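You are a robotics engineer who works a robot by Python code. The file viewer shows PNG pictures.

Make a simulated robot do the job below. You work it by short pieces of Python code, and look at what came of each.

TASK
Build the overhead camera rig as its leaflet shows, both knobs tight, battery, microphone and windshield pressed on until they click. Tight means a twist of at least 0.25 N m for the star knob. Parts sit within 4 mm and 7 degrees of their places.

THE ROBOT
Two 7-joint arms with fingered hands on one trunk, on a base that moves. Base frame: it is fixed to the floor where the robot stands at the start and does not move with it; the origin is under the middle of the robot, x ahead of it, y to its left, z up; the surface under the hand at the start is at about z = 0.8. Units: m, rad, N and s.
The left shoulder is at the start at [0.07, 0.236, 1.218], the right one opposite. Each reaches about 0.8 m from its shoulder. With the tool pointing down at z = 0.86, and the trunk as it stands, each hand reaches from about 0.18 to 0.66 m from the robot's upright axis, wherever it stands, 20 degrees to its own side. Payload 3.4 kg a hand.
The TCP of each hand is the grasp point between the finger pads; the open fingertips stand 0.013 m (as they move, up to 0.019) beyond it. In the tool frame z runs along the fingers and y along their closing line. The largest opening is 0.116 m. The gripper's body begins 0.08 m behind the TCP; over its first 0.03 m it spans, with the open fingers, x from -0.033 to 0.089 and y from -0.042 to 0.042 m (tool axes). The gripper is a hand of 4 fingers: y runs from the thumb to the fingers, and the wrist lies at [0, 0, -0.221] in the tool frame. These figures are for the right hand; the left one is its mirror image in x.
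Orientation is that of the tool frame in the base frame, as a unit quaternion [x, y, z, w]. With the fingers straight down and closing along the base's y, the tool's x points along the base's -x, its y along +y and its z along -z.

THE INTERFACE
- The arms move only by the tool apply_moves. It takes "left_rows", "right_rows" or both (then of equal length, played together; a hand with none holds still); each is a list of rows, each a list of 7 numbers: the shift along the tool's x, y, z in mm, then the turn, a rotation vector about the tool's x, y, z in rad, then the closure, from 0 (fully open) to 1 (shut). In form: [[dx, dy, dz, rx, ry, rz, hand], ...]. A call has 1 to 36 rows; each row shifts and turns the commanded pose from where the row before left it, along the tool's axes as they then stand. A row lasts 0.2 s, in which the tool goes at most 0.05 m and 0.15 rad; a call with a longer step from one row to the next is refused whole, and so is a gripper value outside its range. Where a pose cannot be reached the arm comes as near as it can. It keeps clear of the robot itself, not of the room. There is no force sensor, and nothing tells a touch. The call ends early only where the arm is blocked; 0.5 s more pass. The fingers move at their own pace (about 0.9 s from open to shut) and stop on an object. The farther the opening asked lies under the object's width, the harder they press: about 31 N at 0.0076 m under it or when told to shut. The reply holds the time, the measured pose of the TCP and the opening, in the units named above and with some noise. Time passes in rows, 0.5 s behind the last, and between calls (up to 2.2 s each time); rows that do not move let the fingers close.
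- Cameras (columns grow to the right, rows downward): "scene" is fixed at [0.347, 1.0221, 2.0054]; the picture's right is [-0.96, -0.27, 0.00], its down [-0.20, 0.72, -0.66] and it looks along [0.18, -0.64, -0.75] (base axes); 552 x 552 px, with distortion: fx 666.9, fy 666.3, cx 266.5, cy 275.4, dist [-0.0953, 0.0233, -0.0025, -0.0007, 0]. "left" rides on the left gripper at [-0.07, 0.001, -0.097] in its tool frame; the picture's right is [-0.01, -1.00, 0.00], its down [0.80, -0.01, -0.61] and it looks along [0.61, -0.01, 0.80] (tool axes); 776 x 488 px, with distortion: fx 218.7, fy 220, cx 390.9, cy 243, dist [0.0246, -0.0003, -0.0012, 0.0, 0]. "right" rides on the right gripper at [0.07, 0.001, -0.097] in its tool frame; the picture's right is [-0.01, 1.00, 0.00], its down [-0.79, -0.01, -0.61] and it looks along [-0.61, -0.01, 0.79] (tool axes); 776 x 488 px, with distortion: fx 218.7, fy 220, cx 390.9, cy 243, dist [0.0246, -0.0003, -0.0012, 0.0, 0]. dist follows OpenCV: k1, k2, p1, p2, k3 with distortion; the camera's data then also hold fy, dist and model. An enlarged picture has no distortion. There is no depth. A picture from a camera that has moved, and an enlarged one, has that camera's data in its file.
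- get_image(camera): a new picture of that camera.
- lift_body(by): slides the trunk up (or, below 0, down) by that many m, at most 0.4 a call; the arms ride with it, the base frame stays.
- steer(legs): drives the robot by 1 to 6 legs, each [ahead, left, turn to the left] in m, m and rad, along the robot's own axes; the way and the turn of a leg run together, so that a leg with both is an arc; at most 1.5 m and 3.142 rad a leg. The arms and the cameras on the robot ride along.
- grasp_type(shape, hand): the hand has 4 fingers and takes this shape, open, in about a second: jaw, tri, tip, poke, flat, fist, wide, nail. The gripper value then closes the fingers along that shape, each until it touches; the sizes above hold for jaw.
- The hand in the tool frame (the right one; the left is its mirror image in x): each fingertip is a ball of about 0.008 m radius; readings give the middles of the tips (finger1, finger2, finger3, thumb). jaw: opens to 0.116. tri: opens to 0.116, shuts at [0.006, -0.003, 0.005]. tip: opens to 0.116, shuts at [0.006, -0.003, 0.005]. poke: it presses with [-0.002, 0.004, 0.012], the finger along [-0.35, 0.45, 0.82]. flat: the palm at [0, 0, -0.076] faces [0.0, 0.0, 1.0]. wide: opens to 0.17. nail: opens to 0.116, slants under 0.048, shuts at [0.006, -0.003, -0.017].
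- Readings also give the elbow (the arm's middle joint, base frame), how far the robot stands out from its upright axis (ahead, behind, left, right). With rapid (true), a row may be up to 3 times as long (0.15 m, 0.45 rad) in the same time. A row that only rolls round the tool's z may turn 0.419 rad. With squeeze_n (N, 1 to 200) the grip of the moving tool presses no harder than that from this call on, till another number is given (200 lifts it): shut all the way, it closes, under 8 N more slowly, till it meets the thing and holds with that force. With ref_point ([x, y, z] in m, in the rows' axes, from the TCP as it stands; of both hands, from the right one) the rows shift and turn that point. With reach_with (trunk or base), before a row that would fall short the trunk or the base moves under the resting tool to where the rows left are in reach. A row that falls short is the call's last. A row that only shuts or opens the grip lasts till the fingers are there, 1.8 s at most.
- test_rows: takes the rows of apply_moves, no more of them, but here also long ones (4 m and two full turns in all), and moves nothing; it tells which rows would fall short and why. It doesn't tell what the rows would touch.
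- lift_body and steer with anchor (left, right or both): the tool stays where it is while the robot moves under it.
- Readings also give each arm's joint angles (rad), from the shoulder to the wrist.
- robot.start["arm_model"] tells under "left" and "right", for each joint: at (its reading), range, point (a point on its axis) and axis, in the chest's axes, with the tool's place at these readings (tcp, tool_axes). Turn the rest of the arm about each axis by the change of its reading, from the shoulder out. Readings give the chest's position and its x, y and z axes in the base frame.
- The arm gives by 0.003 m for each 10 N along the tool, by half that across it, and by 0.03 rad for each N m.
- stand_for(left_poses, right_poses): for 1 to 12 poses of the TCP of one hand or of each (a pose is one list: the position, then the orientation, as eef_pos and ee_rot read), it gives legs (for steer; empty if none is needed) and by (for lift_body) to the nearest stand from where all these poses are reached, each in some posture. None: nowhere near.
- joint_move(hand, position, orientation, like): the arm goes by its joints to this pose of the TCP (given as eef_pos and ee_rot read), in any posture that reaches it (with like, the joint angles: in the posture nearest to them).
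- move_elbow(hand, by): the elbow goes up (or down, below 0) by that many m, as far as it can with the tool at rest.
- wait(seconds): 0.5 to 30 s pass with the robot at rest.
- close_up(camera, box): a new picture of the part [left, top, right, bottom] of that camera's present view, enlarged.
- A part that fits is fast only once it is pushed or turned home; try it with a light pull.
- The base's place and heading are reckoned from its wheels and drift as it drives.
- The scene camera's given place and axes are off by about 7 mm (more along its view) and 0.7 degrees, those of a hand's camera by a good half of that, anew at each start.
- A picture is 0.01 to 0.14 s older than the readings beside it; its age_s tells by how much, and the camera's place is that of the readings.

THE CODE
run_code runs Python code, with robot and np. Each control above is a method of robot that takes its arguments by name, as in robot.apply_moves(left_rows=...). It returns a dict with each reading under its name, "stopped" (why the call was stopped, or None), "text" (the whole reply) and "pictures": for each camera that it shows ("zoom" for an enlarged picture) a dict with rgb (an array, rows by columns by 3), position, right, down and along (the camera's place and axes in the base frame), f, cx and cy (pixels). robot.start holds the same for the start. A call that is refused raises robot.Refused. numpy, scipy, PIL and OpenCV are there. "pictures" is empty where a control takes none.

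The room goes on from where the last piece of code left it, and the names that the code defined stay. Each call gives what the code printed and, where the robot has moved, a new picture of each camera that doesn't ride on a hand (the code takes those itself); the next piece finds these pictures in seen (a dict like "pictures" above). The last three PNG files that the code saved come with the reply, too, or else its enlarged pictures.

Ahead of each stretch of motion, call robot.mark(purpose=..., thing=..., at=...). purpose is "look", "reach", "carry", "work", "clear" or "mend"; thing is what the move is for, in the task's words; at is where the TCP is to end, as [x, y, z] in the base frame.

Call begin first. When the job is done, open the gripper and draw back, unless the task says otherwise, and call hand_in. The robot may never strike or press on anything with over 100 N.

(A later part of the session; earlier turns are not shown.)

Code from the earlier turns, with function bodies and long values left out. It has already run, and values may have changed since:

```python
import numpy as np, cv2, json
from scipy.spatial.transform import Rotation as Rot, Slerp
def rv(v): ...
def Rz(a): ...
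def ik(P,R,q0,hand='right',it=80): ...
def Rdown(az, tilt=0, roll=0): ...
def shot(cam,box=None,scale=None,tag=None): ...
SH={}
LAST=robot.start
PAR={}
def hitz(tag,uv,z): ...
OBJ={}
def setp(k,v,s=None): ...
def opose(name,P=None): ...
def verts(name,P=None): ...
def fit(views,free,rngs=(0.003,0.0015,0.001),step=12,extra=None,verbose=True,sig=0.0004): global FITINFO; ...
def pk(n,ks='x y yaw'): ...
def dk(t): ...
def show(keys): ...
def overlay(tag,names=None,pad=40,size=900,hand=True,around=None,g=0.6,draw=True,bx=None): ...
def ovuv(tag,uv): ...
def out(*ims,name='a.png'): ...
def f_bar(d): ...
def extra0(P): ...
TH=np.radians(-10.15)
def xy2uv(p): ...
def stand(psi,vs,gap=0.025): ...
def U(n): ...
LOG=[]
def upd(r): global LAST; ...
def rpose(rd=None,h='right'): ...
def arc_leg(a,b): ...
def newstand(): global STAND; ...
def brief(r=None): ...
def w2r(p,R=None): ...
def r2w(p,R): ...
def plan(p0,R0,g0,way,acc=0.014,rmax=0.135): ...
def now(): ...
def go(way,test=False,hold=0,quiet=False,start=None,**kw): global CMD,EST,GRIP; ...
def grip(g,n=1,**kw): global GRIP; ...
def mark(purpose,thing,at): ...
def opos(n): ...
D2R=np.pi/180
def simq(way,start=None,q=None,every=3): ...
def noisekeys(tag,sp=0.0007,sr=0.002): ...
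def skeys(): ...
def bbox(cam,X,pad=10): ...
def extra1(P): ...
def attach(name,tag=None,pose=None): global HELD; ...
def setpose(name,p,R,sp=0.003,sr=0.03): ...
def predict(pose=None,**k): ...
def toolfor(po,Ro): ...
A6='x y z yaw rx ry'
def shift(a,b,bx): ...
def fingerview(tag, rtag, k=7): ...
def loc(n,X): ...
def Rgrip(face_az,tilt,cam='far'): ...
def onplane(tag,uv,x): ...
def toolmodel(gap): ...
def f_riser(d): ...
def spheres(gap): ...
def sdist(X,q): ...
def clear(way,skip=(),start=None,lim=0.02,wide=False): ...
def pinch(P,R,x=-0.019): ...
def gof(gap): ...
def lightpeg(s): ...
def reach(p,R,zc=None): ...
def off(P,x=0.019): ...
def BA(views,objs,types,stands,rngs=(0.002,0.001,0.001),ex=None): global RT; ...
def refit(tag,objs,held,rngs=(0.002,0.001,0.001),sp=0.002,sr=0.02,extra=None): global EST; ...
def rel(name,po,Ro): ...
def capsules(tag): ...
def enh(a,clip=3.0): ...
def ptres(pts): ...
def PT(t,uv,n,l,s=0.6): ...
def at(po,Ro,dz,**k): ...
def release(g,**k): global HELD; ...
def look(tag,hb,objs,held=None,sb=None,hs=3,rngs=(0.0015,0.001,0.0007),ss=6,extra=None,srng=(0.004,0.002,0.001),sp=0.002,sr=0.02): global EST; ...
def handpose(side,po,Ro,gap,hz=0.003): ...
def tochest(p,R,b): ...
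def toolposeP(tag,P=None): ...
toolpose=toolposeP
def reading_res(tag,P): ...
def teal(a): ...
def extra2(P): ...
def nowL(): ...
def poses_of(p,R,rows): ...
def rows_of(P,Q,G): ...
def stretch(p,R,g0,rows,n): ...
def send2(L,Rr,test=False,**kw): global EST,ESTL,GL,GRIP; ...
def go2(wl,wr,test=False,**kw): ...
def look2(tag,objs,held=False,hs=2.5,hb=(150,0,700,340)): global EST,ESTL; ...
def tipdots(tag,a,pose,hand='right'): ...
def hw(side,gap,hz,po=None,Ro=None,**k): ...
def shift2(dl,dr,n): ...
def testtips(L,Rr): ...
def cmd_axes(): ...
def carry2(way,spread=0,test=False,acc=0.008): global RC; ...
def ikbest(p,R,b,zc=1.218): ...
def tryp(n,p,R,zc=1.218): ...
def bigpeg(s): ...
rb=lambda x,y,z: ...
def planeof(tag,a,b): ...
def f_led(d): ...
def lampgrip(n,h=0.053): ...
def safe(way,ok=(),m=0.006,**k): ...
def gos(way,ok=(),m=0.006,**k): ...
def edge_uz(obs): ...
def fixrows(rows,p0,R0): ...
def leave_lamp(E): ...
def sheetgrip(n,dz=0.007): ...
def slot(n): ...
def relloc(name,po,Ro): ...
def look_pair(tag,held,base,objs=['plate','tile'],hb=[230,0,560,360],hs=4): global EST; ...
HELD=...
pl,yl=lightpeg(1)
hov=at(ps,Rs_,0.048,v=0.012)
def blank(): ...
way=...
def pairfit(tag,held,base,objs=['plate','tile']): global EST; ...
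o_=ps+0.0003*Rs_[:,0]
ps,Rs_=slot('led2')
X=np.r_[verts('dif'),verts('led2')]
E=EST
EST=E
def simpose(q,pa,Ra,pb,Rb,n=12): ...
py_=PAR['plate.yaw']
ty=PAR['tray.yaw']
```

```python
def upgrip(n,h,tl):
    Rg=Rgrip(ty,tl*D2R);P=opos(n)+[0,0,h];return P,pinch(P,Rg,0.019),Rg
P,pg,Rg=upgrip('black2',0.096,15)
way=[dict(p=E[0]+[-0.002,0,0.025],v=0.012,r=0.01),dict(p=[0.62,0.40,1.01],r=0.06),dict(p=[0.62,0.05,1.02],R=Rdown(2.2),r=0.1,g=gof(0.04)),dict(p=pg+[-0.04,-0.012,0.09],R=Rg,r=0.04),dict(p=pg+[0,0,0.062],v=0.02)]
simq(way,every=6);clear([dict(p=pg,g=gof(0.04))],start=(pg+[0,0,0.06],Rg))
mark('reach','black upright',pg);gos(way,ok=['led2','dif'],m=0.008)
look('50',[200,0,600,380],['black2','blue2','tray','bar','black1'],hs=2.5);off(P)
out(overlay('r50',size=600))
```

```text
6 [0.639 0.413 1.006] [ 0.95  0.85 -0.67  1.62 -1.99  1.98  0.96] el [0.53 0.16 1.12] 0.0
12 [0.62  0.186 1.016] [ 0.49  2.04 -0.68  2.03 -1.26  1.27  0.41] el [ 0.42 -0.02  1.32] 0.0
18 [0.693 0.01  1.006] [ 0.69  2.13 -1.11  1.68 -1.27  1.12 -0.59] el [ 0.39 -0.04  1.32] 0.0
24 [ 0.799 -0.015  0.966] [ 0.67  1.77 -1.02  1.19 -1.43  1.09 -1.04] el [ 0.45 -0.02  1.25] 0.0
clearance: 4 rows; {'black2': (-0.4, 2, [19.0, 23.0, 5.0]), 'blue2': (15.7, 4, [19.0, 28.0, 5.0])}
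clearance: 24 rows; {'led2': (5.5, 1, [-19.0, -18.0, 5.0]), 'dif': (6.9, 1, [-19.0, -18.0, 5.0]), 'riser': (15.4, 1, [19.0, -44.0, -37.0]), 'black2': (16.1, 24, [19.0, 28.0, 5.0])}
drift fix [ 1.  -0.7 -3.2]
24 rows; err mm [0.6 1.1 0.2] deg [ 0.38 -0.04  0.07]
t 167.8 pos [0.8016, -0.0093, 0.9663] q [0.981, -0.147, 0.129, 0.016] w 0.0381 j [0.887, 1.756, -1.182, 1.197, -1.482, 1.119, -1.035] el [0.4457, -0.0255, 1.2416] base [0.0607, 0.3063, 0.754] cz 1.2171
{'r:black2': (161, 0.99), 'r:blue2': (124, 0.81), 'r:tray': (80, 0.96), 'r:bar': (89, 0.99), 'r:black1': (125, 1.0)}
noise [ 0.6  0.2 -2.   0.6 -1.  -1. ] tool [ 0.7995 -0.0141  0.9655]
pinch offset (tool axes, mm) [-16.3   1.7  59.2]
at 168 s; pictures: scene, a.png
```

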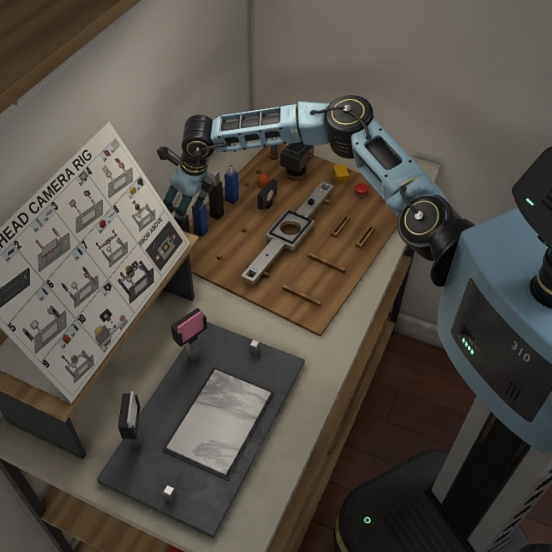

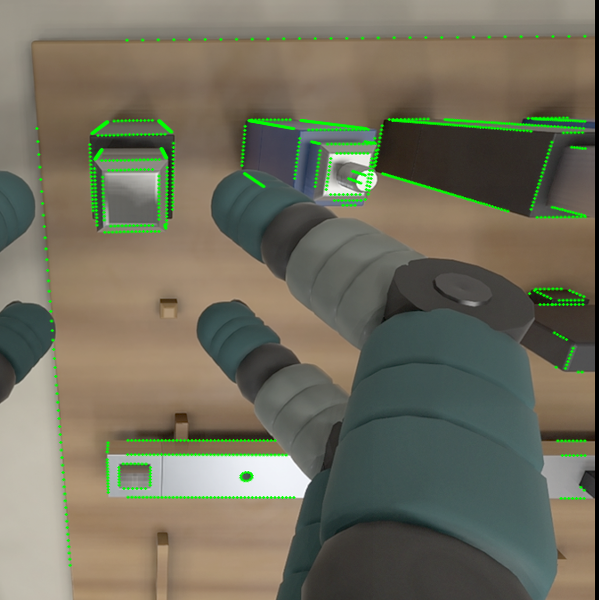

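```python
def pick_up(n,tag,P,pg,Rg,objs,w=0.026,sq=30):
    global EST,HELD
    gos([dict(p=pg+[0,0,0.04],R=Rg,v=0.018,r=0.005),dict(p=pg,v=0.016)],ok=[n],m=0.004)
    look(tag,[250,40,560,340],objs,hs=3);off(P)
    E=EST;grip(gof(w-0.012),squeeze_n=sq);EST=E;attach(n,pose=E);HELD=(n,HELD[1]*[1,0,1]+[0,-0.001,-0.0005],rv([0.015,0,0])@HELD[2]);return E
E=pick_up('black2','51',P,pg,Rg,['black2','blue2','tray'])
pb=bigpeg(1);Rb=Rz(py_+np.pi/2);hov=at(pb,Rb,0.044,v=0.015);mark('carry','black upright',hov['p']-[0,0,0.044])
way=[dict(p=E[0]+[0,0,0.04],v=0.018,r=0.012),dict(p=[0.66,0.02,1.0],r=0.08),dict(p=[0.57,0.3,1.02],R=Rgrip(py_+0.9,15*D2R),r=0.1),dict(p=hov['p']+[-0.005,-0.04,0.03],R=hov['R'],r=0.03),hov]
simq(way,every=6);gos(way,ok=['held-tray'],m=0.006);predict();print(LAST['right_fingertips'])
look('52',[130,0,650,400],['plate','tile','led2','post2'],'black2',bbox('scene',np.r_[verts('black2'),[pb]],10),hs=3,rngs=(0.002,0.001,0.0007))
rel('black2',pb,Rb);X=np.r_[verts('black2'),[pb]]
out(overlay('r52',size=700),enh(overlay('s52',['black2','plate'],size=600,around=X,pad=20)))
```

```text
clearance: 5 rows; {'black2': (2.2, 2, [19.0, 28.0, 5.0]), 'blue2': (15.7, 5, [19.0, 28.0, 5.0])}
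5 rows; err mm [-0.8 -0.5 -1.1] deg [-0.22 -0.08  0.1 ]
t 169.3 pos [0.8002, -0.0109, 0.903] q [0.98, -0.146, 0.13, 0.021] w 0.0381 j [0.815, 1.684, -1.285, 1.147, -1.438, 0.951, -1.03] el [0.458, -0.0155, 1.2274] base [0.0607, 0.3063, 0.754] cz 1.2171
{'r:black2': (218, 1.0), 'r:blue2': (179, 0.94), 'r:tray': (46, 0.85)}
noise [ 1.2 -0.7 -2.4 -1.1 -0.5 -1.8] tool [ 0.7985 -0.015   0.9036]
pinch offset (tool axes, mm) [ 0.4  0.2 -0.3]
w 0.0206 tips [[0.0192, 0.0187, 0.0041], [-0.0193, 0.0054, -0.0007], [-0.0186, -0.0048, -0.0004], [0.0188, -0.0171, 0.0039]] pos [0.8004, -0.011, 0.9026]
in hand: p [-5.6  0.1 97.3] rot [-179.8  -15.1   -0.7]
6 [0.692 0.018 0.986] [ 0.86  2.15 -1.26  1.84 -1.49  1.   -0.73] el [ 0.37 -0.06  1.31] 0.0
12 [0.6   0.208 1.013] [ 0.87  2.09 -1.01  2.34 -1.56  1.1  -0.82] el [ 0.38 -0.05  1.3 ] 0.0
18 [0.599 0.43  1.001] [ 0.89  1.12 -0.79  1.99 -1.88  1.58 -1.19] el [0.52 0.09 1.15] 0.0001
24 [0.626 0.562 0.962] [ 1.08  0.63 -0.95  1.41 -2.03  1.53 -1.6 ] el [0.52 0.22 1.12] 0.0
25 [0.627 0.571 0.955] [ 1.08  0.6  -0.96  1.36 -2.04  1.51 -1.61] el [0.52 0.23 1.12] 0.0
clearance: 25 rows; {'held-tray': (4.6, 1, ''), 'held-plate': (11.5, 25, '')}
drift fix [-1.8 -1.5  0.6]
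25 rows; err mm [-0.1  0.8 -0.8] deg [-0.01  0.15  0.18]
t 176.9 pos [0.6278, 0.5764, 0.9545] q [0.763, 0.633, 0.105, -0.079] w 0.02 j [1.122, 0.637, -1.04, 1.377, -1.984, 1.468, -1.593] el [0.5253, 0.2267, 1.1324] base [0.0607, 0.3063, 0.754] cz 1.2204
[[0.0192, 0.0187, 0.0041], [-0.0193, 0.0054, -0.0007], [-0.0186, -0.0048, -0.0004], [0.0188, -0.0171, 0.0039]]
fit n 693 inl 0.98 med 0.19
black2.x=632.62(0.11); black2.y=591.18(0.11); black2.z=861.50(0.30); black2.yaw=78.90(0.27); black2.rx=-0.19(0.07); black2.ry=0.39(0.07)
in hand: p [-5.9 -1.4 95.9] rot [-179.   -15.4    0.3]
{'r:plate': (197, 0.93), 'r:tile': (78, 0.97), 'r:led2': (42, 1.0), 'r:black2': (217, 1.0), 's:black2': (159, 0.99)}
noise [0.1 1.2 0.  2.5 0.1 0.3] tool [0.6292 0.5721 0.9556]
black2 vs place: mm [ 1.41  0.62 45.15] deg [-0.19  0.39 -0.92]
at 177 s; pictures: scene, a.png
```

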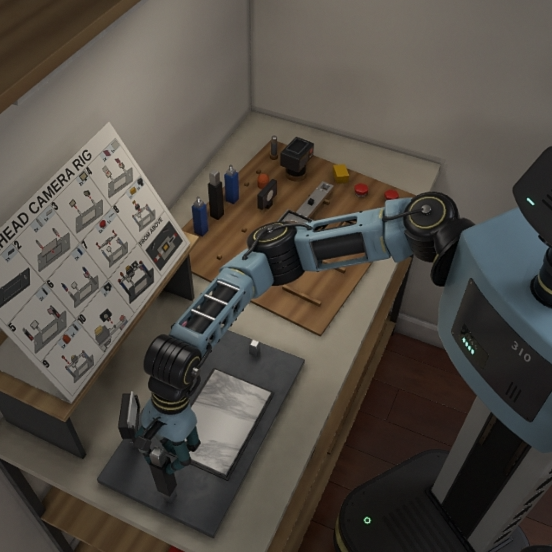

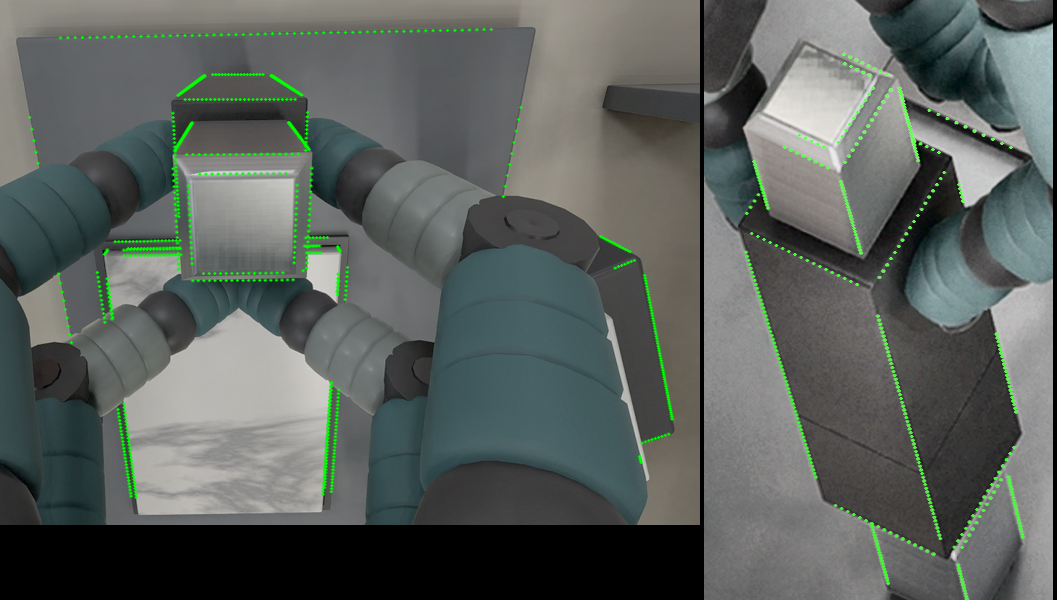

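```python
def insert(po,Ro,z0,z1,ok,end=-0.0005,v=0.009):
    gos([at(po,Ro,z0,v=0.003,r=0.001),at(po,Ro,z1,v=0.004,r=0),at(po,Ro,end,v=v)],ok=ok,m=0.004);predict()
insert(pb,Rb,0.040,0.029,['held-plate'])
look('53',[130,0,650,400],['plate','tile','led2','post2'],'black2',bbox('scene',np.r_[verts('black2'),[pb]],10),hs=2.5,rngs=(0.002,0.001,0.0007))
rel('black2',pb,Rb);X=np.r_[verts('black2'),[pb]]
out(enh(overlay('s53',['black2','plate'],size=400,around=X,pad=20)))
```

```text
clearance: 9 rows; {'held-plate': (-0.5, 9, '')}
9 rows; err mm [-3.  -1.1  1.7] deg [-0.18 -0.14 -0.49]
t 179.4 pos [0.6253, 0.5744, 0.9116] q [0.76, 0.637, 0.109, -0.077] w 0.0199 j [1.054, 0.634, -1.073, 1.354, -2.021, 1.37, -1.611] el [0.517, 0.2238, 1.1145] base [0.0607, 0.3063, 0.754] cz 1.2205
fit n 608 inl 0.99 med 0.24
black2.x=631.76(0.12); black2.y=590.85(0.13); black2.z=816.96(0.32); black2.yaw=79.15(0.30); black2.rx=0.67(0.08); black2.ry=-0.57(0.07)
in hand: p [-4.4 -1.  96.2] rot [-179.4  -14.5    0.5]
{'r:plate': (142, 1.0), 'r:tile': (47, 0.94), 'r:led2': (95, 1.0), 'r:black2': (173, 0.93), 's:black2': (151, 0.98)}
noise [-1.9  2.4  0.3  0.9  0.8 -0.9] tool [0.6271 0.5702 0.9109]
black2 vs place: mm [0.56 0.28 0.61] deg [ 0.67 -0.57 -0.67]
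at 179 s; pictures: scene, a.png
```

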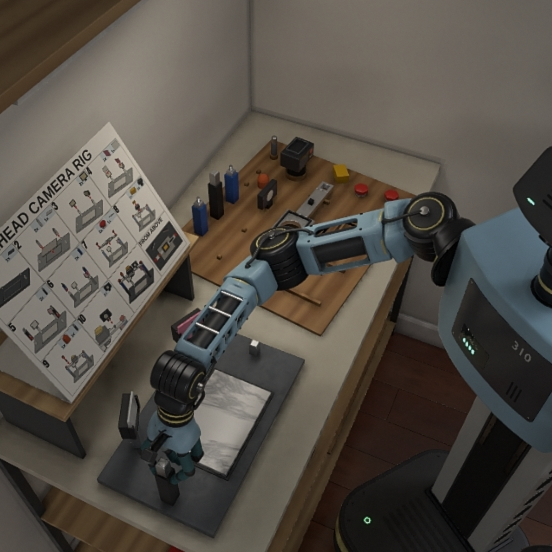

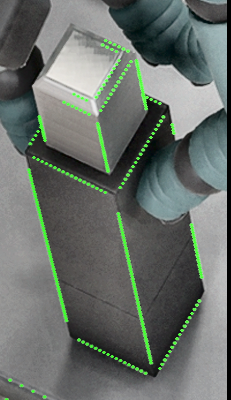

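```python
v_=Rz(TH)@[0,1,0]
def leave_up(E): return [dict(p=E[0]-0.03*v_+[0,0,0.04],v=0.02,r=0.02)]
E=EST;mark('clear','black upright',leave_up(E)[0]['p']);release(gof(0.042),n=2);EST=E;setpose('black2',pb,Rb)
P,pg,Rg=upgrip('black1',0.096,16)
way=leave_up(E)+[dict(p=[0.58,0.3,1.02],R=Rgrip(py_+0.8,15*D2R),r=0.1),dict(p=[0.66,-0.08,1.02],R=Rgrip(ty+0.15,16*D2R),r=0.1,g=gof(0.04)),dict(p=pg+[-0.02,0.006,0.08],R=Rg,r=0.02),dict(p=pg+[0,0,0.062],v=0.02)]
mark('reach','black upright',pg);gos(way,ok=['black2'],m=0.008)
look('54',[200,0,600,380],['black1','blue2','tray','bar','blue1'],hs=2.5);off(P)
E=pick_up('black1','55',P,pg,Rg,['black1','blue2','blue1','tray'])
pb=bigpeg(-1);hov=at(pb,Rb,0.044,v=0.015);mark('carry','black upright',hov['p']-[0,0,0.044])
way=[dict(p=E[0]+[0,0,0.04],v=0.018,r=0.012),dict(p=[0.67,-0.08,0.99],R=Rgrip(ty+0.3,16*D2R),r=0.08),dict(p=hov['p']+[0.01,-0.05,0.03],R=hov['R'],r=0.03),hov]
simq(way,every=6);gos(way,ok=['held-tray'],m=0.006);predict()
look('56',[130,0,650,400],['plate','tile','led1','post1','tray'],'black1',bbox('scene',np.r_[verts('black1'),[pb]],10),hs=3,rngs=(0.002,0.001,0.0007))
rel('black1',pb,Rb);X=np.r_[verts('black1'),[pb]]
out(overlay('r56',size=700),enh(overlay('s56',['black1','plate'],size=600,around=X,pad=20)))
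```

```text
w 0.0422 tips [[0.0188, 0.028, 0.0039], [-0.0182, 0.0287, 0.0046], [-0.0196, -0.0277, 0.0046], [0.0183, -0.0284, 0.0047]] pos [0.6259, 0.5749, 0.9104]
clearance: 24 rows; {'black2': (5.8, 3, [19.0, 31.0, -1.0]), 'black1': (16.1, 24, [19.0, -28.0, 5.0])}
drift fix [ 3.2  0.9 -2. ]
24 rows; err mm [ 0.5 -0.4 -2.6] deg [0.04 0.08 0.35]
t 186.7 pos [0.7603, -0.1444, 0.9632] q [0.98, -0.144, 0.137, 0.02] w 0.0403 j [1.021, 1.899, -1.494, 1.012, -1.21, 1.014, -1.449] el [0.4143, -0.0486, 1.2507] base [0.0607, 0.3063, 0.754] cz 1.2166
{'r:black1': (161, 0.97), 'r:blue2': (118, 0.79), 'r:tray': (61, 0.87), 'r:bar': (263, 0.99), 'r:blue1': (116, 0.83)}
noise [ 1.3 -1.4 -0.5 -0.  -1.8 -0. ] tool [ 0.7584 -0.1489  0.9639]
pinch offset (tool axes, mm) [-17.9   0.4  57.5]
clearance: 5 rows; {'black1': (2.2, 2, [19.0, 28.0, 5.0]), 'blue1': (15.7, 5, [19.0, 28.0, 5.0]), 'blue2': (15.6, 5, [19.0, -28.0, 5.0])}
5 rows; err mm [-3.2 -0.2  1.3] deg [ 0.07 -0.06 -0.  ]
t 188.2 pos [0.7566, -0.1442, 0.9051] q [0.979, -0.147, 0.138, 0.02] w 0.0403 j [1.023, 1.813, -1.686, 0.96, -1.082, 0.859, -1.48] el [0.4311, -0.0373, 1.2313] base [0.0607, 0.3063, 0.754] cz 1.2166
{'r:black1': (217, 0.98), 'r:blue2': (115, 0.98), 'r:blue1': (182, 0.94), 'r:tray': (32, 1.0)}
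noise [-0.1  0.7 -0.4 -0.8 -0.6 -0.4] tool [ 0.7565 -0.1479  0.9048]
pinch offset (tool axes, mm) [0.6 0.6 1.2]
w 0.021 tips [[0.0192, 0.02, 0.004], [-0.0183, 0.0049, -0.0004], [-0.0191, -0.0049, -0.0009], [0.019, -0.0157, 0.0029]] pos [0.7581, -0.1445, 0.9049]
in hand: p [-6.9  0.7 98.5] rot [-180.   -16.    -0.4]
6 [ 0.673 -0.068  0.984] [ 1.    2.28 -1.48  1.7  -1.28  0.91 -1.44] el [ 0.33 -0.07  1.3 ] 0.0
12 [0.613 0.065 0.988] [ 1.1   2.35 -1.45  2.08 -1.28  0.96 -1.96] el [ 0.3  -0.08  1.3 ] 0.0
18 [0.571 0.182 0.977] [ 1.1   2.18 -1.37  2.27 -1.34  1.01 -2.16] el [ 0.35 -0.07  1.28] 0.0
21 [0.564 0.217 0.956] [ 1.06  2.07 -1.37  2.31 -1.46  0.96 -1.99] el [ 0.38 -0.07  1.27] 0.0
clearance: 21 rows; {'held-tray': (4.8, 1, ''), 'held-plate': (11.5, 21, '')}
drift fix [-2.3 -1.3  1.1]
21 rows; err mm [ 1.4 -0.4 -0.6] deg [-0.29  0.12  0.13]
t 195.4 pos [0.5667, 0.2207, 0.9558] q [0.761, 0.634, 0.109, -0.083] w 0.0138 j [1.093, 2.073, -1.398, 2.304, -1.457, 0.977, -2.007] el [0.3762, -0.0672, 1.2658] base [0.0607, 0.3063, 0.754] cz 1.2142
fit n 952 inl 0.66 med 0.42
black1.x=570.33(0.42); black1.y=235.55(0.25); black1.z=859.87(0.37); black1.yaw=80.82(0.71); black1.rx=-0.85(0.12); black1.ry=0.36(0.20)
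in hand: p [-8.  -0.3 97.6] rot [-178.8  -16.8   -1.6]
{'r:plate': (159, 1.0), 'r:tile': (98, 0.99), 'r:led1': (217, 0.7), 'r:post1': (72, 0.89), 'r:tray': (49, 0.98), 'r:black1': (208, 0.24), 's:black1': (149, 0.26)}
noise [ 1.7 -0.6 -1.1  0.6  0.8 -0.4] tool [0.5662 0.2169 0.9559]
black1 vs place: mm [ 2.66 -1.28 43.52] deg [-0.84  0.37  1.  ]
at 195 s; pictures: scene, a.png
```

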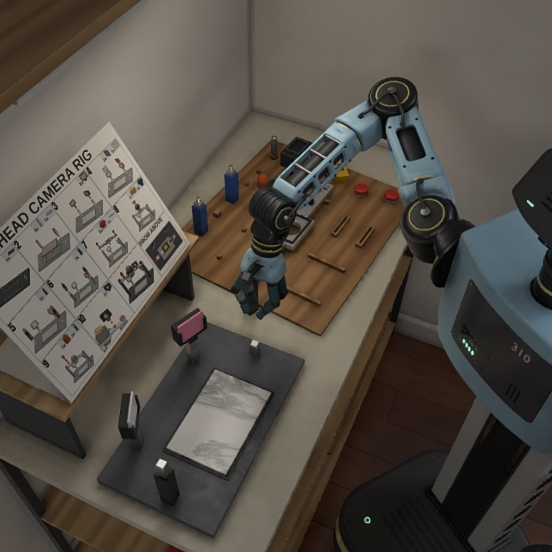

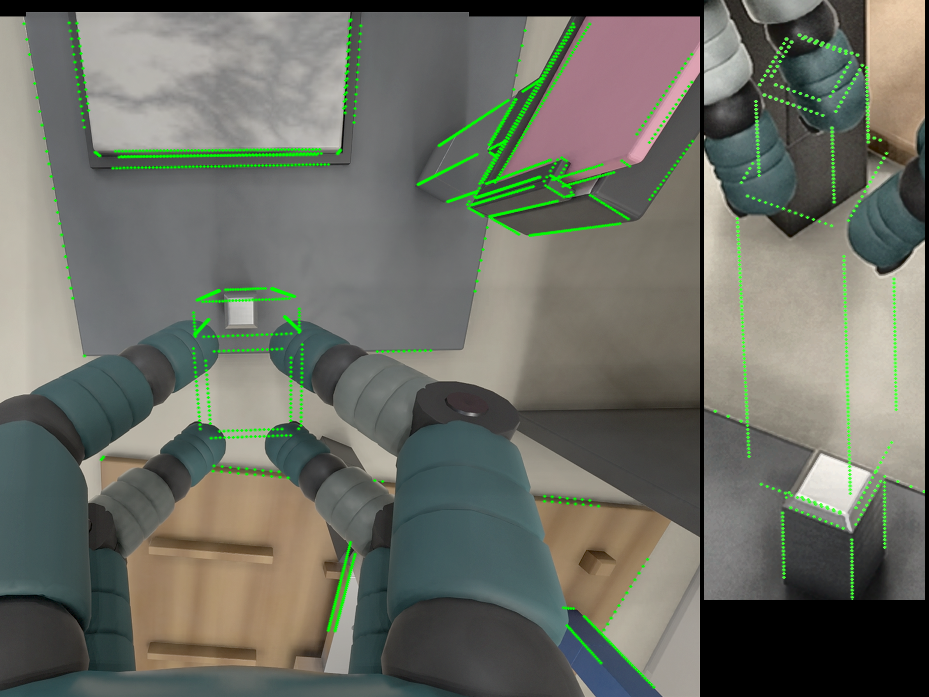

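```python
HELD=None
shot('scene',[165,130,400,345],5,'s57');shot('right',[250,200,560,460],4,'r57')
for i in range(6): setp(f'nr57.{i}',PAR[f'nr56.{i}'],0.001)
setpose('black1',np.array([0.7745,-0.154,0.5]),Rz(ty))
out(overlay('s57',['bar','blue1','blue2','mon','wind','tray'],size=1100,bx=[0,0,1175,1075]),overlay('r57',['bar'],size=800,bx=[0,0,1240,1040]))
for r in LOG[-3:]: print(r['t'],r['right_gripper_width'],r['right_fingertips'])
```

```text
188.2 0.0403 [[0.0188, 0.0281, 0.0045], [-0.0193, 0.0278, 0.0055], [-0.0196, -0.0277, 0.0046], [0.0189, -0.028, 0.0048]]
189.9 0.021 [[0.0192, 0.02, 0.004], [-0.0183, 0.0049, -0.0004], [-0.0191, -0.0049, -0.0009], [0.019, -0.0157, 0.0029]]
195.4 0.0138 [[0.0189, 0.0145, 0.0039], [-0.0187, 0.0158, 0.0047], [-0.0183, -0.0151, 0.0055], [0.0191, -0.015, 0.0054]]
at 195 s; pictures: a.png
```

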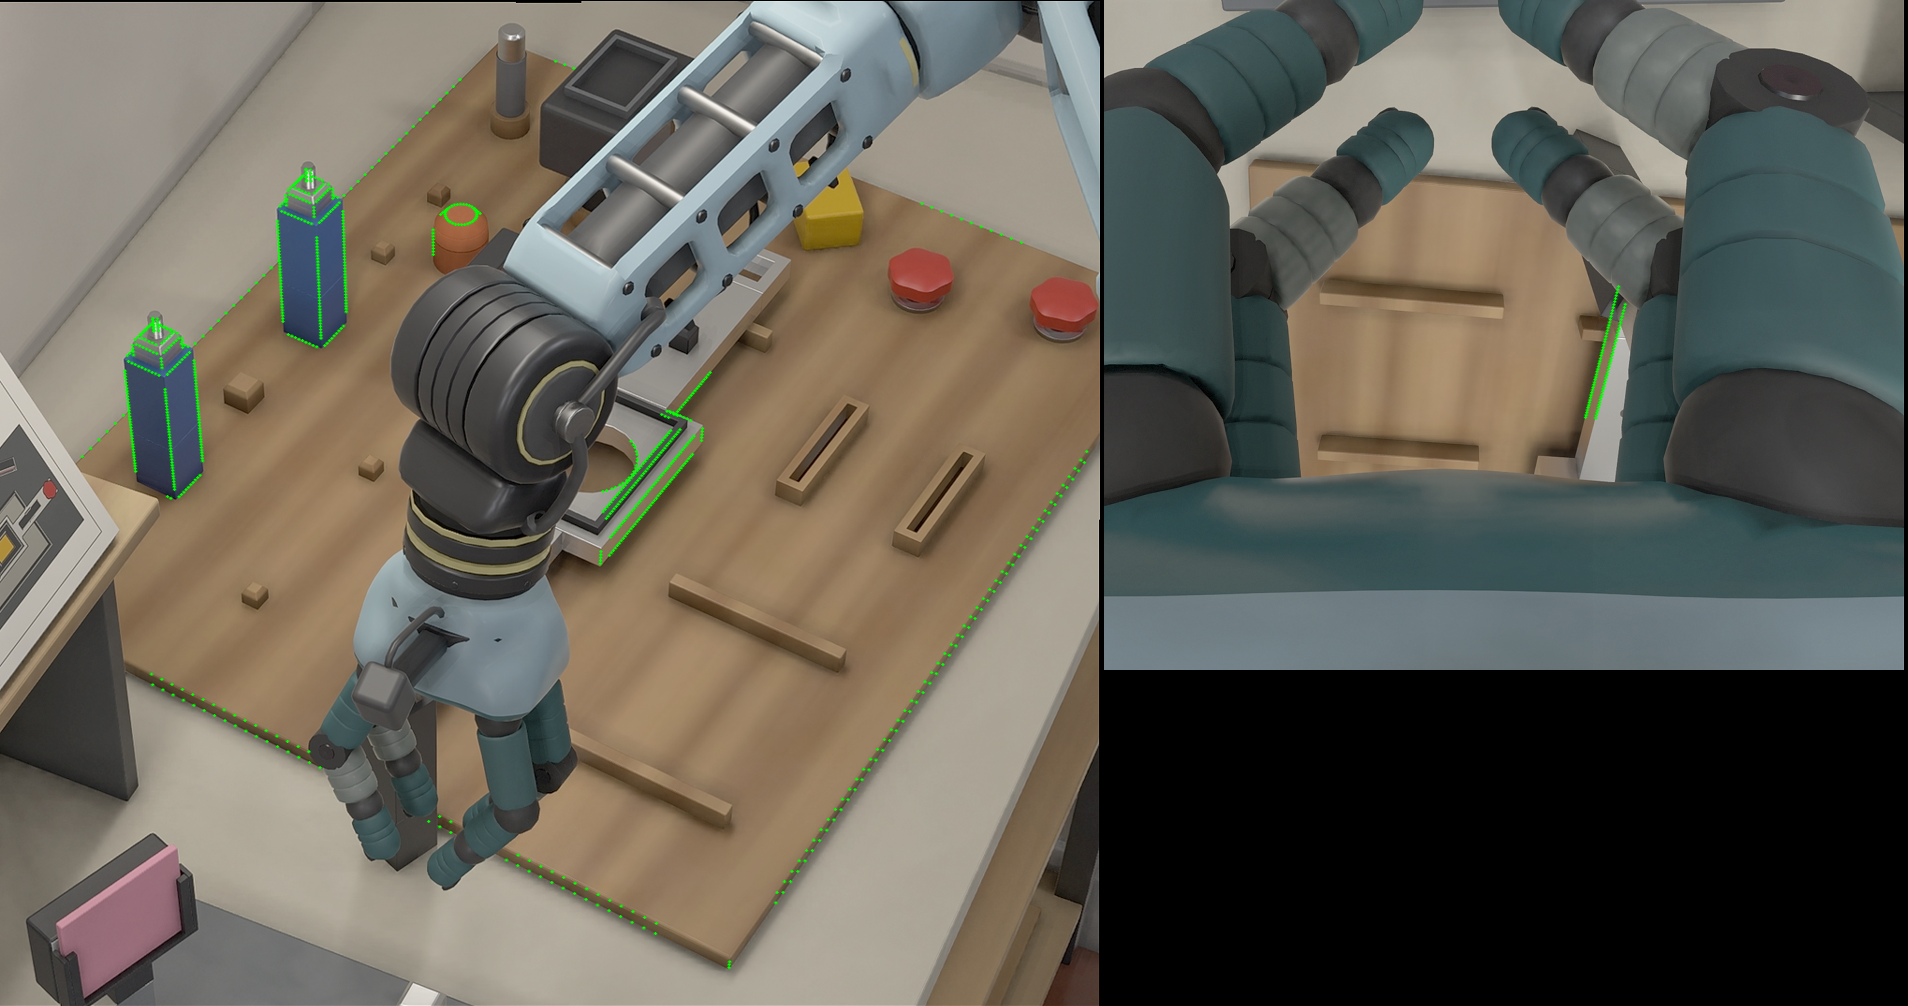

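```python
print(hitz('s57',ovuv('s57',[(399,869),(437,843),(370,845)]),0.7997))
print(hitz('r57',ovuv('r57',[(471,130),(515,147),(535,180)]),0.7997))
shot('scene',[235,262,290,330],6,'s58')
out(enh(overlay('s58',[],size=800,bx=[0,0,330,408])),enh(overlay('r57',[],size=800,bx=[600,100,1000,700])))
print(EST)
```

```text
[[0.6077 0.1303 0.7997]
 [0.5941 0.11   0.7997]
 [0.6254 0.1197 0.7997]]
[[0.6077 0.1309 0.7997]
 [0.629  0.1168 0.7997]
 [0.6376 0.0953 0.7997]]
(array([0.5662, 0.2169, 0.9559]), array([[ 0.1758,  0.9826,  0.0598],
       [ 0.9453, -0.1855,  0.2684],
       [ 0.2749,  0.0094, -0.9614]]))
at 195 s; pictures: a.png
```

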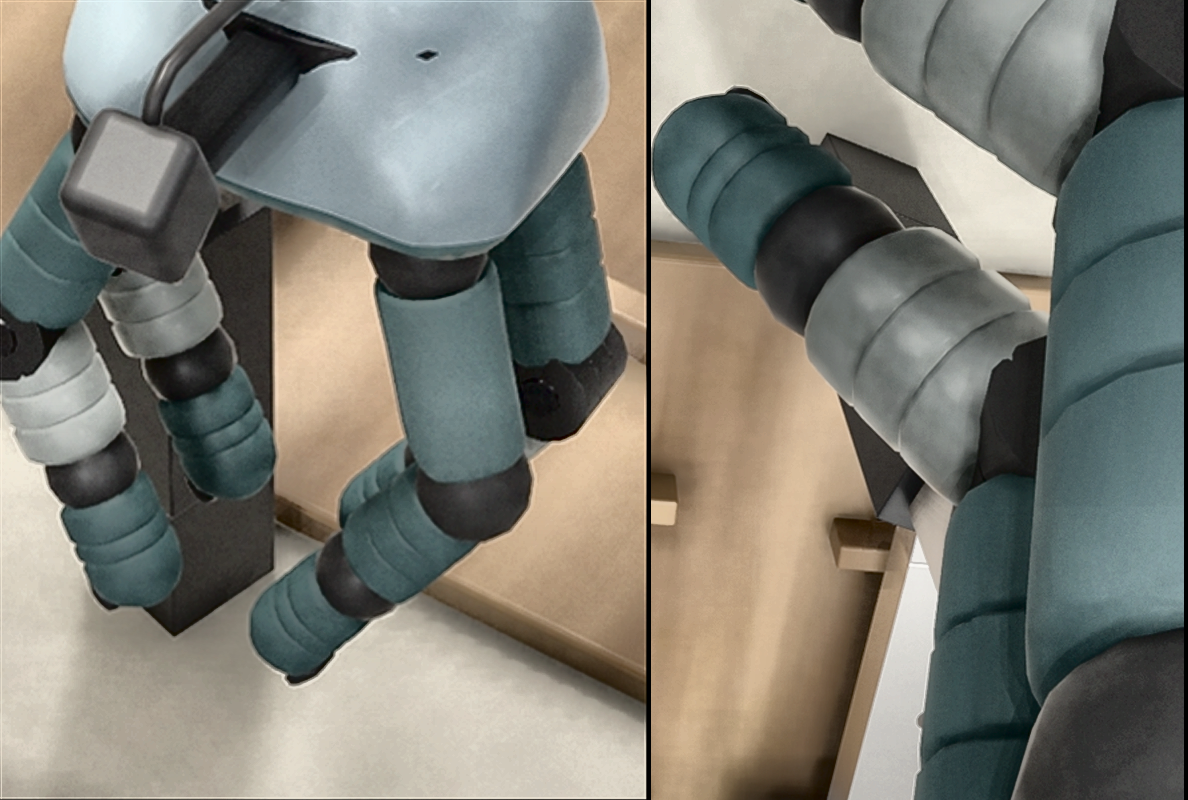

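```python
setpose('black1',np.array([0.6117,0.1125,0.7997]),Rz(57*D2R),sp=0.003,sr=0.05)
for t in ('s57','s58','r57'): SH[t].pop('objs',None)
fit({'s58':['black1'],'r57':['black1']},pk('black1',A6),rngs=(0.002,0.001,0.0007));show(pk('black1',A6));print(FITINFO['blocks'])
setpose('black1',np.array([PAR['black1.x'],PAR['black1.y'],0.7997]),Rz(PAR['black1.yaw']),sp=0.003,sr=0.05)
Rg=Rgrip(PAR['black1.yaw'],14*D2R);P=opos('black1')+[0,0,0.085];pg=pinch(P,Rg,0.019)
way=[dict(p=EST[0]+[0.005,-0.02,0.03],r=0.015,g=gof(0.035)),dict(p=pg+[0,0.005,0.10],R=Rg,g=gof(0.042),r=0.015),dict(p=pg+[0,0,0.075],v=0.015)]
simq(way,every=4);clear(way+[dict(p=pg)],lim=0.03)
mark('mend','black upright',pg);gos(way,m=0.008)
look('59',[130,0,650,400],['plate','tray','bar','led1','post1'],hs=3)
fit({'r59':['black1','plate','tray','bar'],'s58':['black1'],'r57':['black1']},pk('black1')+noisekeys('r59'),extra=lambda P:reading_res('r59',P)*0.7,rngs=(0.002,0.001,0.0007));show(pk('black1'));EST=toolpose('r59');print(FITINFO['blocks'])
out(overlay('r59',size=800))
```

```text
fit n 69 inl 0.97 med 0.23
black1.x=611.68(0.37); black1.y=113.33(0.76); black1.z=799.46(1.24); black1.yaw=57.50(0.81); black1.rx=-0.72(0.32); black1.ry=-0.06(0.14)
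{('s58', 'black1'): (20, 1.0), ('r57', 'black1'): (49, 0.96)}
4 [0.589 0.141 0.985] [ 1.13  2.24 -1.38  2.2  -1.32  1.05 -2.06] el [ 0.33 -0.08  1.28] 0.0
8 [0.601 0.097 0.96 ] [ 1.12  2.26 -1.49  2.11 -1.34  0.98 -2.04] el [ 0.32 -0.08  1.28] 0.0
clearance: 11 rows; {'black1': (3.1, 9, [19.0, 29.0, 5.0])}
clearance: 8 rows; {'black1': (18.2, 8, [19.0, -29.0, 5.0])}
drift fix [-2.2 -0.6  0.5]
8 rows; err mm [ 0.4  0.6 -0.4] deg [ 0.25 -0.15 -0.07]
t 197.5 pos [0.6035, 0.1017, 0.9596] q [0.87, 0.478, 0.109, -0.06] w 0.0415 j [1.114, 2.279, -1.491, 2.124, -1.335, 0.962, -2.046] el [0.3208, -0.0756, 1.2841] base [0.0607, 0.3063, 0.754] cz 1.2138
{'r:plate': (218, 0.91), 'r:tray': (133, 0.95), 'r:bar': (185, 0.84)}
noise [ 1.6 -0.4  1.8  0.9 -0.1 -1.3] tool [0.6026 0.0977 0.9604]
fit n 799 inl 0.94 med 0.24
black1.x=611.77(0.06); black1.y=113.71(0.08); black1.yaw=55.27(0.53)
{('r59', 'black1'): (195, 1.0), ('r59', 'plate'): (219, 0.92), ('r59', 'tray'): (134, 0.94), ('r59', 'bar'): (184, 0.85), ('s58', 'black1'): (19, 1.0), ('r57', 'black1'): (48, 0.96)}
at 198 s; pictures: scene, a.png
```

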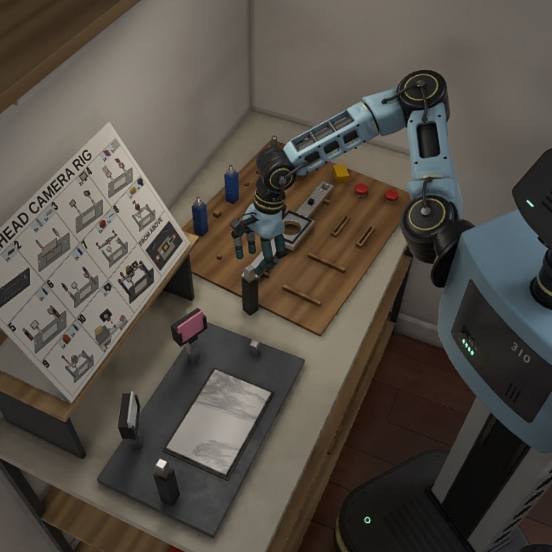

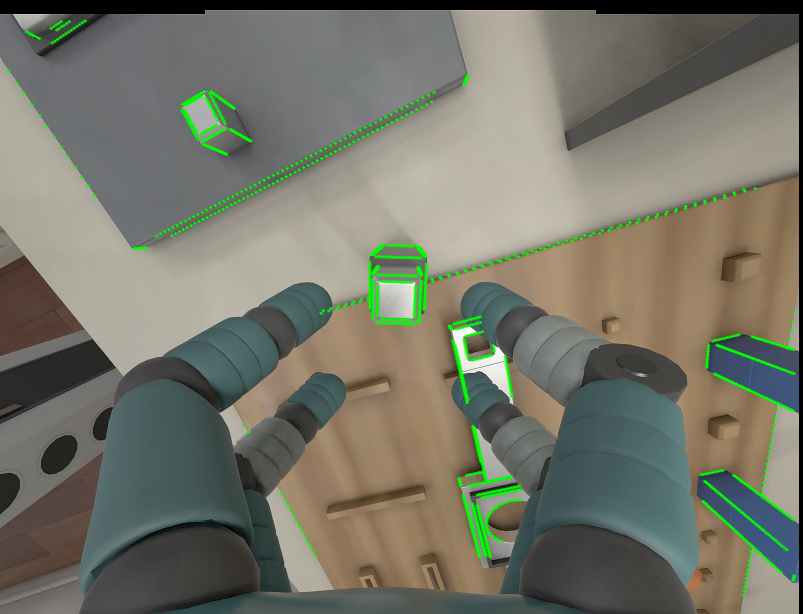

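```python
Rg=Rgrip(PAR['black1.yaw'],14*D2R);P=opos('black1')+[0,0,0.085];pg=pinch(P,Rg,0.019)
gos([dict(p=pg+[0,0,0.05],R=Rg,v=0.018,r=0.005),dict(p=pg,v=0.016)],ok=['black1'],m=0.004)
look('60',[200,20,600,360],['black1','plate','tray'],hs=3);off(P);print(np.degrees(Rot.from_matrix(EST[1]@Rg.T).as_rotvec()))
blank()
```

```text
clearance: 6 rows; {'black1': (2.9, 2, [19.0, -29.0, 5.0])}
6 rows; err mm [-1.3 -1.8 -1.4] deg [-0.45  0.13  0.28]
t 199.2 pos [0.6013, 0.1001, 0.8836] q [0.878, 0.464, 0.105, -0.054] w 0.0415 j [1.073, 2.145, -1.693, 2.061, -1.478, 0.745, -1.957] el [0.3568, -0.0746, 1.2732] base [0.0607, 0.3063, 0.754] cz 1.2144
{'r:black1': (217, 0.98), 'r:plate': (117, 0.97), 'r:tray': (50, 0.96)}
noise [ 2.7 -0.1 -1.4  0.1 -0.1  1. ] tool [0.6006 0.0966 0.8843]
pinch offset (tool axes, mm) [ 0.9 -0.5 -0.5]
[-0.2585  0.1162  0.2182]
at 199 s; pictures: scene, a.png
```

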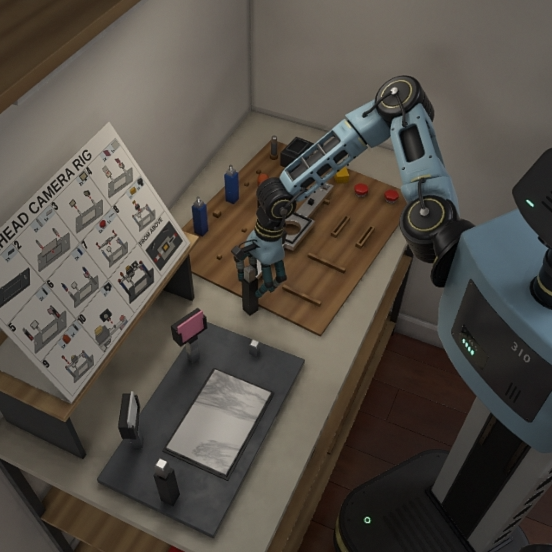

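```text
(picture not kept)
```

```python
print(brief());print(now());print(EST)
for t in ['Black','Blue','Bar','Cam','Mon','Wind','Mic','Bat','Knob']:
    print(t,{k:round(PAR[k]*1000,1) for k in dk(t)})
for n in OBJ: print(n,OBJ[n],np.round(opos(n),4))
E=EST;grip(1.0,squeeze_n=200);EST=E;attach('black1',pose=E);HELD=('black1',HELD[1]*[1,0,1]+[0,-0.001,-0.0005],rv([0.015,0,0])@HELD[2])
brief()
gos([dict(p=E[0]+[0,0,0.018],v=0.009)],ok=['black1','held-bench','held-tray'],m=0.002)
look('61',[230,0,560,380],['plate','tray'],'black1',sb=bbox('scene',[opos('black1'),opos('black1')+[0,0,0.16]],25))
out(overlay('r61',['black1','plate','tray']),overlay('s61',['black1']))
```

```text
t 199.2 pos [0.6013, 0.1001, 0.8836] q [0.878, 0.464, 0.105, -0.054] w 0.0415 j [1.073, 2.145, -1.693, 2.061, -1.478, 0.745, -1.957] el [0.3568, -0.0746, 1.2732] base [0.0607, 0.3063, 0.754] cz 1.2144
None
(array([0.6006, 0.0966, 0.8843]), array([[ 0.5502,  0.824 ,  0.1351],
       [ 0.8006, -0.5666,  0.195 ],
       [ 0.2372,  0.0009, -0.9715]]))
(array([0.6006, 0.0966, 0.8843]), array([[ 0.5502,  0.824 ,  0.1351],
       [ 0.8006, -0.5666,  0.195 ],
       [ 0.2372,  0.0009, -0.9715]]))
Black {'Black:h': 109.8, 'Black:w': 25.6, 'Black:ph': 34.6, 'Black:pw': 17.9, 'Black:ch': 2.0, 'Black:cw': 2.1}
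Blue {'Blue:h': 89.8, 'Blue:w': 25.6, 'Blue:ph': 14.0, 'Blue:pw': 18.1, 'Blue:ch': 3.4, 'Blue:cw': 2.5, 'Blue:H': 116.0, 'Blue:sd': 2.5}
Bar {'Bar:L': 393.2, 'Bar:cy': 107.4, 'Bar:cx': 79.7, 'Bar:w': 33.8, 'Bar:t': 13.7, 'Bar:hy': 179.7, 'Bar:hw': 19.6, 'Bar:fx': 60.2, 'Bar:fy': 87.0, 'Bar:fw': 3.8, 'Bar:fh': 6.0, 'Bar:ld': 52.9, 'Bar:my': 109.9, 'Bar:md': 7.3, 'Bar:ny': 102.9, 'Bar:nh': 14.6, 'Bar:nw': 11.6}
Cam {'Cam:z0': 72.6, 'Cam:z1': 121.5, 'Cam:sx': 55.6, 'Cam:sy': 79.9, 'Cam:rh': 5.8, 'Cam:rx': 36.6, 'Cam:ry': 52.2, 'Cam:rw': 0.0, 'Cam:ld': 48.5}
Mon {'Mon:nh': 17.0, 'Mon:nw': 20.1, 'Mon:H': 63.7, 'Mon:t': 14.9, 'Mon:w': 73.0}
Wind {'Wind:h': 24.8, 'Wind:H': 34.1, 'Wind:d': 31.7, 'Wind:d2': 18.1}
Mic {'Mic:h0': 7.5, 'Mic:d0': 8.8, 'Mic:h1': 48.7, 'Mic:d1': 17.7, 'Mic:H': 63.5, 'Mic:d2': 15.8}
Bat {'Bat:h': 23.9, 'Bat:sx': 33.4, 'Bat:sy': 49.9}
Knob {'Knob:h0': 3.0, 'Knob:d0': 28.0, 'Knob:z0': 10.0, 'Knob:H': 20.0, 'Knob:d': 36.0}
plate Plate [0.6192 0.4102 0.8164]
tray Tray [ 0.5804 -0.1773  0.8081]
tile Tile [0.5896 0.4152 0.8164]
post1 Post [0.6896 0.2839 0.8159]
post2 Post [0.7296 0.504  0.8174]
blue1 Blue [ 0.7553 -0.2214  0.8082]
blue2 Blue [ 0.7967 -0.0878  0.8082]
black1 Black [0.6118 0.1137 0.7997]
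black2 Black [0.6312 0.5906 0.8164]
bar Bar [ 0.578  -0.1349  0.8207]
led1 Led [0.6899 0.2836 0.8863]
led2 Led [0.7295 0.5042 0.8863]
gel Sheet [0.6848 0.2873 0.9049]
dif Sheet [0.7234 0.5025 0.9049]
cam Cam [ 0.607  -0.3269  0.8091]
mon Mon [ 0.6604 -0.2236  0.8082]
wind Wind [ 0.6908 -0.298   0.8082]
mic Mic [ 0.6931 -0.4216  0.8151]
bat Bat [ 0.4962 -0.3865  0.8082]
knob1 Knob [ 0.431  -0.3361  0.8091]
knob2 Knob [ 0.3502 -0.3331  0.8091]
riser Riser [0.7237 0.096  0.999 ]
w 0.0155 tips [[0.0195, 0.022, 0.0052], [-0.0193, 0.0111, 0.0048], [-0.0193, -0.0078, 0.0059], [0.0189, -0.0201, 0.0055]] pos [0.6014, 0.1, 0.8837]
in hand: p [-0.2 -0.5 87. ] rot [180.  -13.7   0.2]
t 200.6 pos [0.6014, 0.1, 0.8837] q [0.878, 0.464, 0.105, -0.054] w 0.0155 j [1.073, 2.145, -1.691, 2.059, -1.478, 0.745, -1.955] el [0.3568, -0.0746, 1.2732] base [0.0607, 0.3063, 0.754] cz 1.2144
clearance: 3 rows; {'held-tray': (2.0, 1, '')}
3 rows; err mm [-0.  -0.9 -0. ] deg [-0.29 -0.04  0.05]
t 201.7 pos [0.6026, 0.1001, 0.9023] q [0.878, 0.464, 0.105, -0.053] w 0.0131 j [1.077, 2.183, -1.641, 2.084, -1.449, 0.796, -1.969] el [0.3451, -0.0729, 1.2773] base [0.0607, 0.3063, 0.754] cz 1.2144
fit n 495 inl 0.83 med 0.35
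black1.x=610.93(0.13); black1.y=113.27(0.15); black1.z=817.78(0.27); black1.yaw=55.03(0.35); black1.rx=0.46(0.10); black1.ry=1.66(0.08)
in hand: p [-0.5 -1.7 86.5] rot [-178.4  -14.1    0.4]
{'r:plate': (104, 0.72), 'r:tray': (35, 1.0), 'r:black1': (217, 0.77), 's:black1': (139, 0.91)}
noise [-0.3  2.1 -2.9  1.5  0.2 -0.5] tool [0.601  0.0962 0.902 ]
at 202 s; pictures: scene, a.png
```

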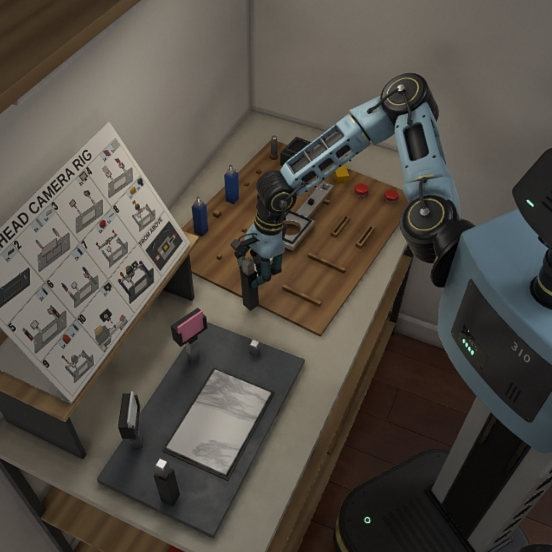

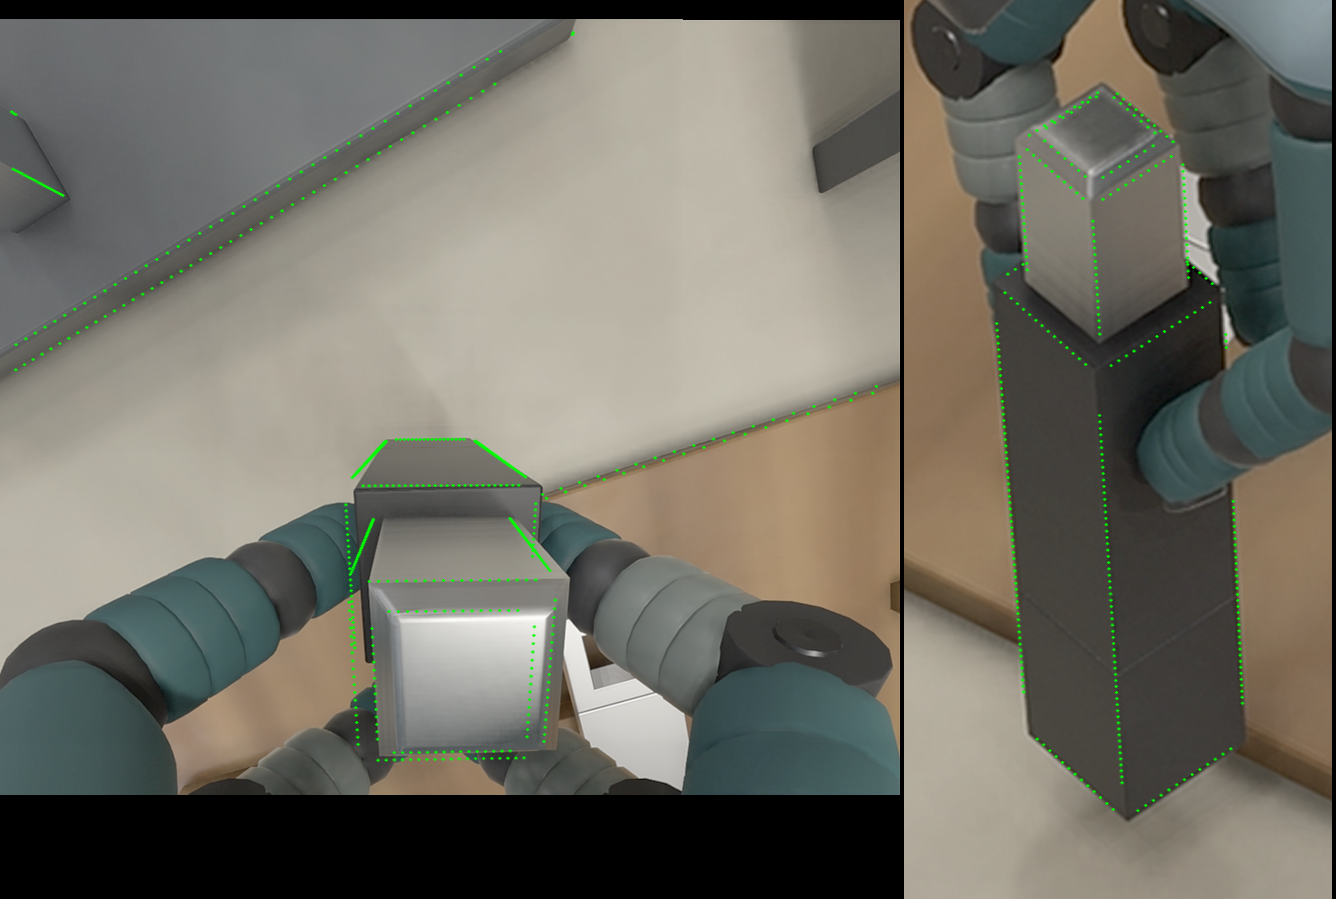

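```python
print(LAST['text'][-600:] if isinstance(LAST,dict) and 'text' in LAST else LAST.keys())
refit('61',['plate','tray'],'black1',rngs=(0.003,0.002,0.0015,0.001,0.0007),sp=0.003,sr=0.04)
out(overlay('r61',['black1','plate','tray']),overlay('s61',['black1']))
pb=bigpeg(-1);Rb=Rz(py_+np.pi/2);print(pb)
w=at(pb,Rb,0.046,v=0.03);print(w)
po,Ro=opose('black1')
way=[at([po[0],po[1]+0.02,0.862],Rz(np.radians(60)),0,v=0.025,r=0.02),w]
print(clear(way));go(way,test=True)
```

```text
pper_width: 0.0131
right_shape: jaw
right_fingertips: [[0.0188, 0.0191, 0.004], [-0.0194, 0.0053, 0.0041], [-0.0195, -0.0034, 0.004], [0.0186, -0.0159, 0.0036]]
right_joint angles: [1.077, 2.183, -1.641, 2.084, -1.449, 0.796, -1.969]
right_elbow: [0.3451, -0.0729, 1.2773]
right joints allow a turn about the tool's z of: [6.283, -1.047]
trunk travel left (down, up): [-0.724, 0.216]
robot x, y, heading: [0.0607, 0.3063, 0.754]
stands out: [0.456, 0.263, 0.567, 0.581]
chest position: [0.0558, 0.3076, 1.2144]
chest axes: [[0.7294, 0.6841, -0.0011], [-0.6841, 0.7294, 0.0005], [0.0011, 0.0004, 1.0]]
fit n 494 inl 0.93 med 0.13
black1.x=610.69(0.12); black1.y=113.31(0.13); black1.z=816.94(0.23); black1.yaw=55.13(0.32); black1.rx=1.09(0.09); black1.ry=2.16(0.07)
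in hand: p [-0.8 -2.1 87.7] rot [-177.5  -13.9    0.3]
[0.5677 0.2368 0.8164]
{'p': array([0.5625, 0.2172, 0.9477]), 'R': array([[ 0.1557,  0.9842,  0.0839],
       [ 0.9582, -0.1711,  0.2291],
       [ 0.2398,  0.0447, -0.9698]]), 'v': 0.03}
Traceback (most recent call last):
  File "code109", line 7, in <module>
    way=[at([po[0],po[1]+0.02,0.862],Rz(np.radians(60)),0,v=0.025,r=0.02),w]
         ~~^^^^^^^^^^^^^^^^^^^^^^^^^^^^^^^^^^^^^^^^^^^^^^^^^^^^^^^^^^^^^^
  File "code51", line 2, in at
    def at(po,Ro,dz,**k): p,R=toolfor(np.array(po)+[0,0,dz],Ro);return dict(p=p,R=R,**k)
                                      ~~~~~~~~^^^^
ValueError: setting an array element with a sequence. The requested array has an inhomogeneous shape after 1 dimensions. The detected shape was (3,) + inhomogeneous part.
at 202 s; pictures: a.png
```

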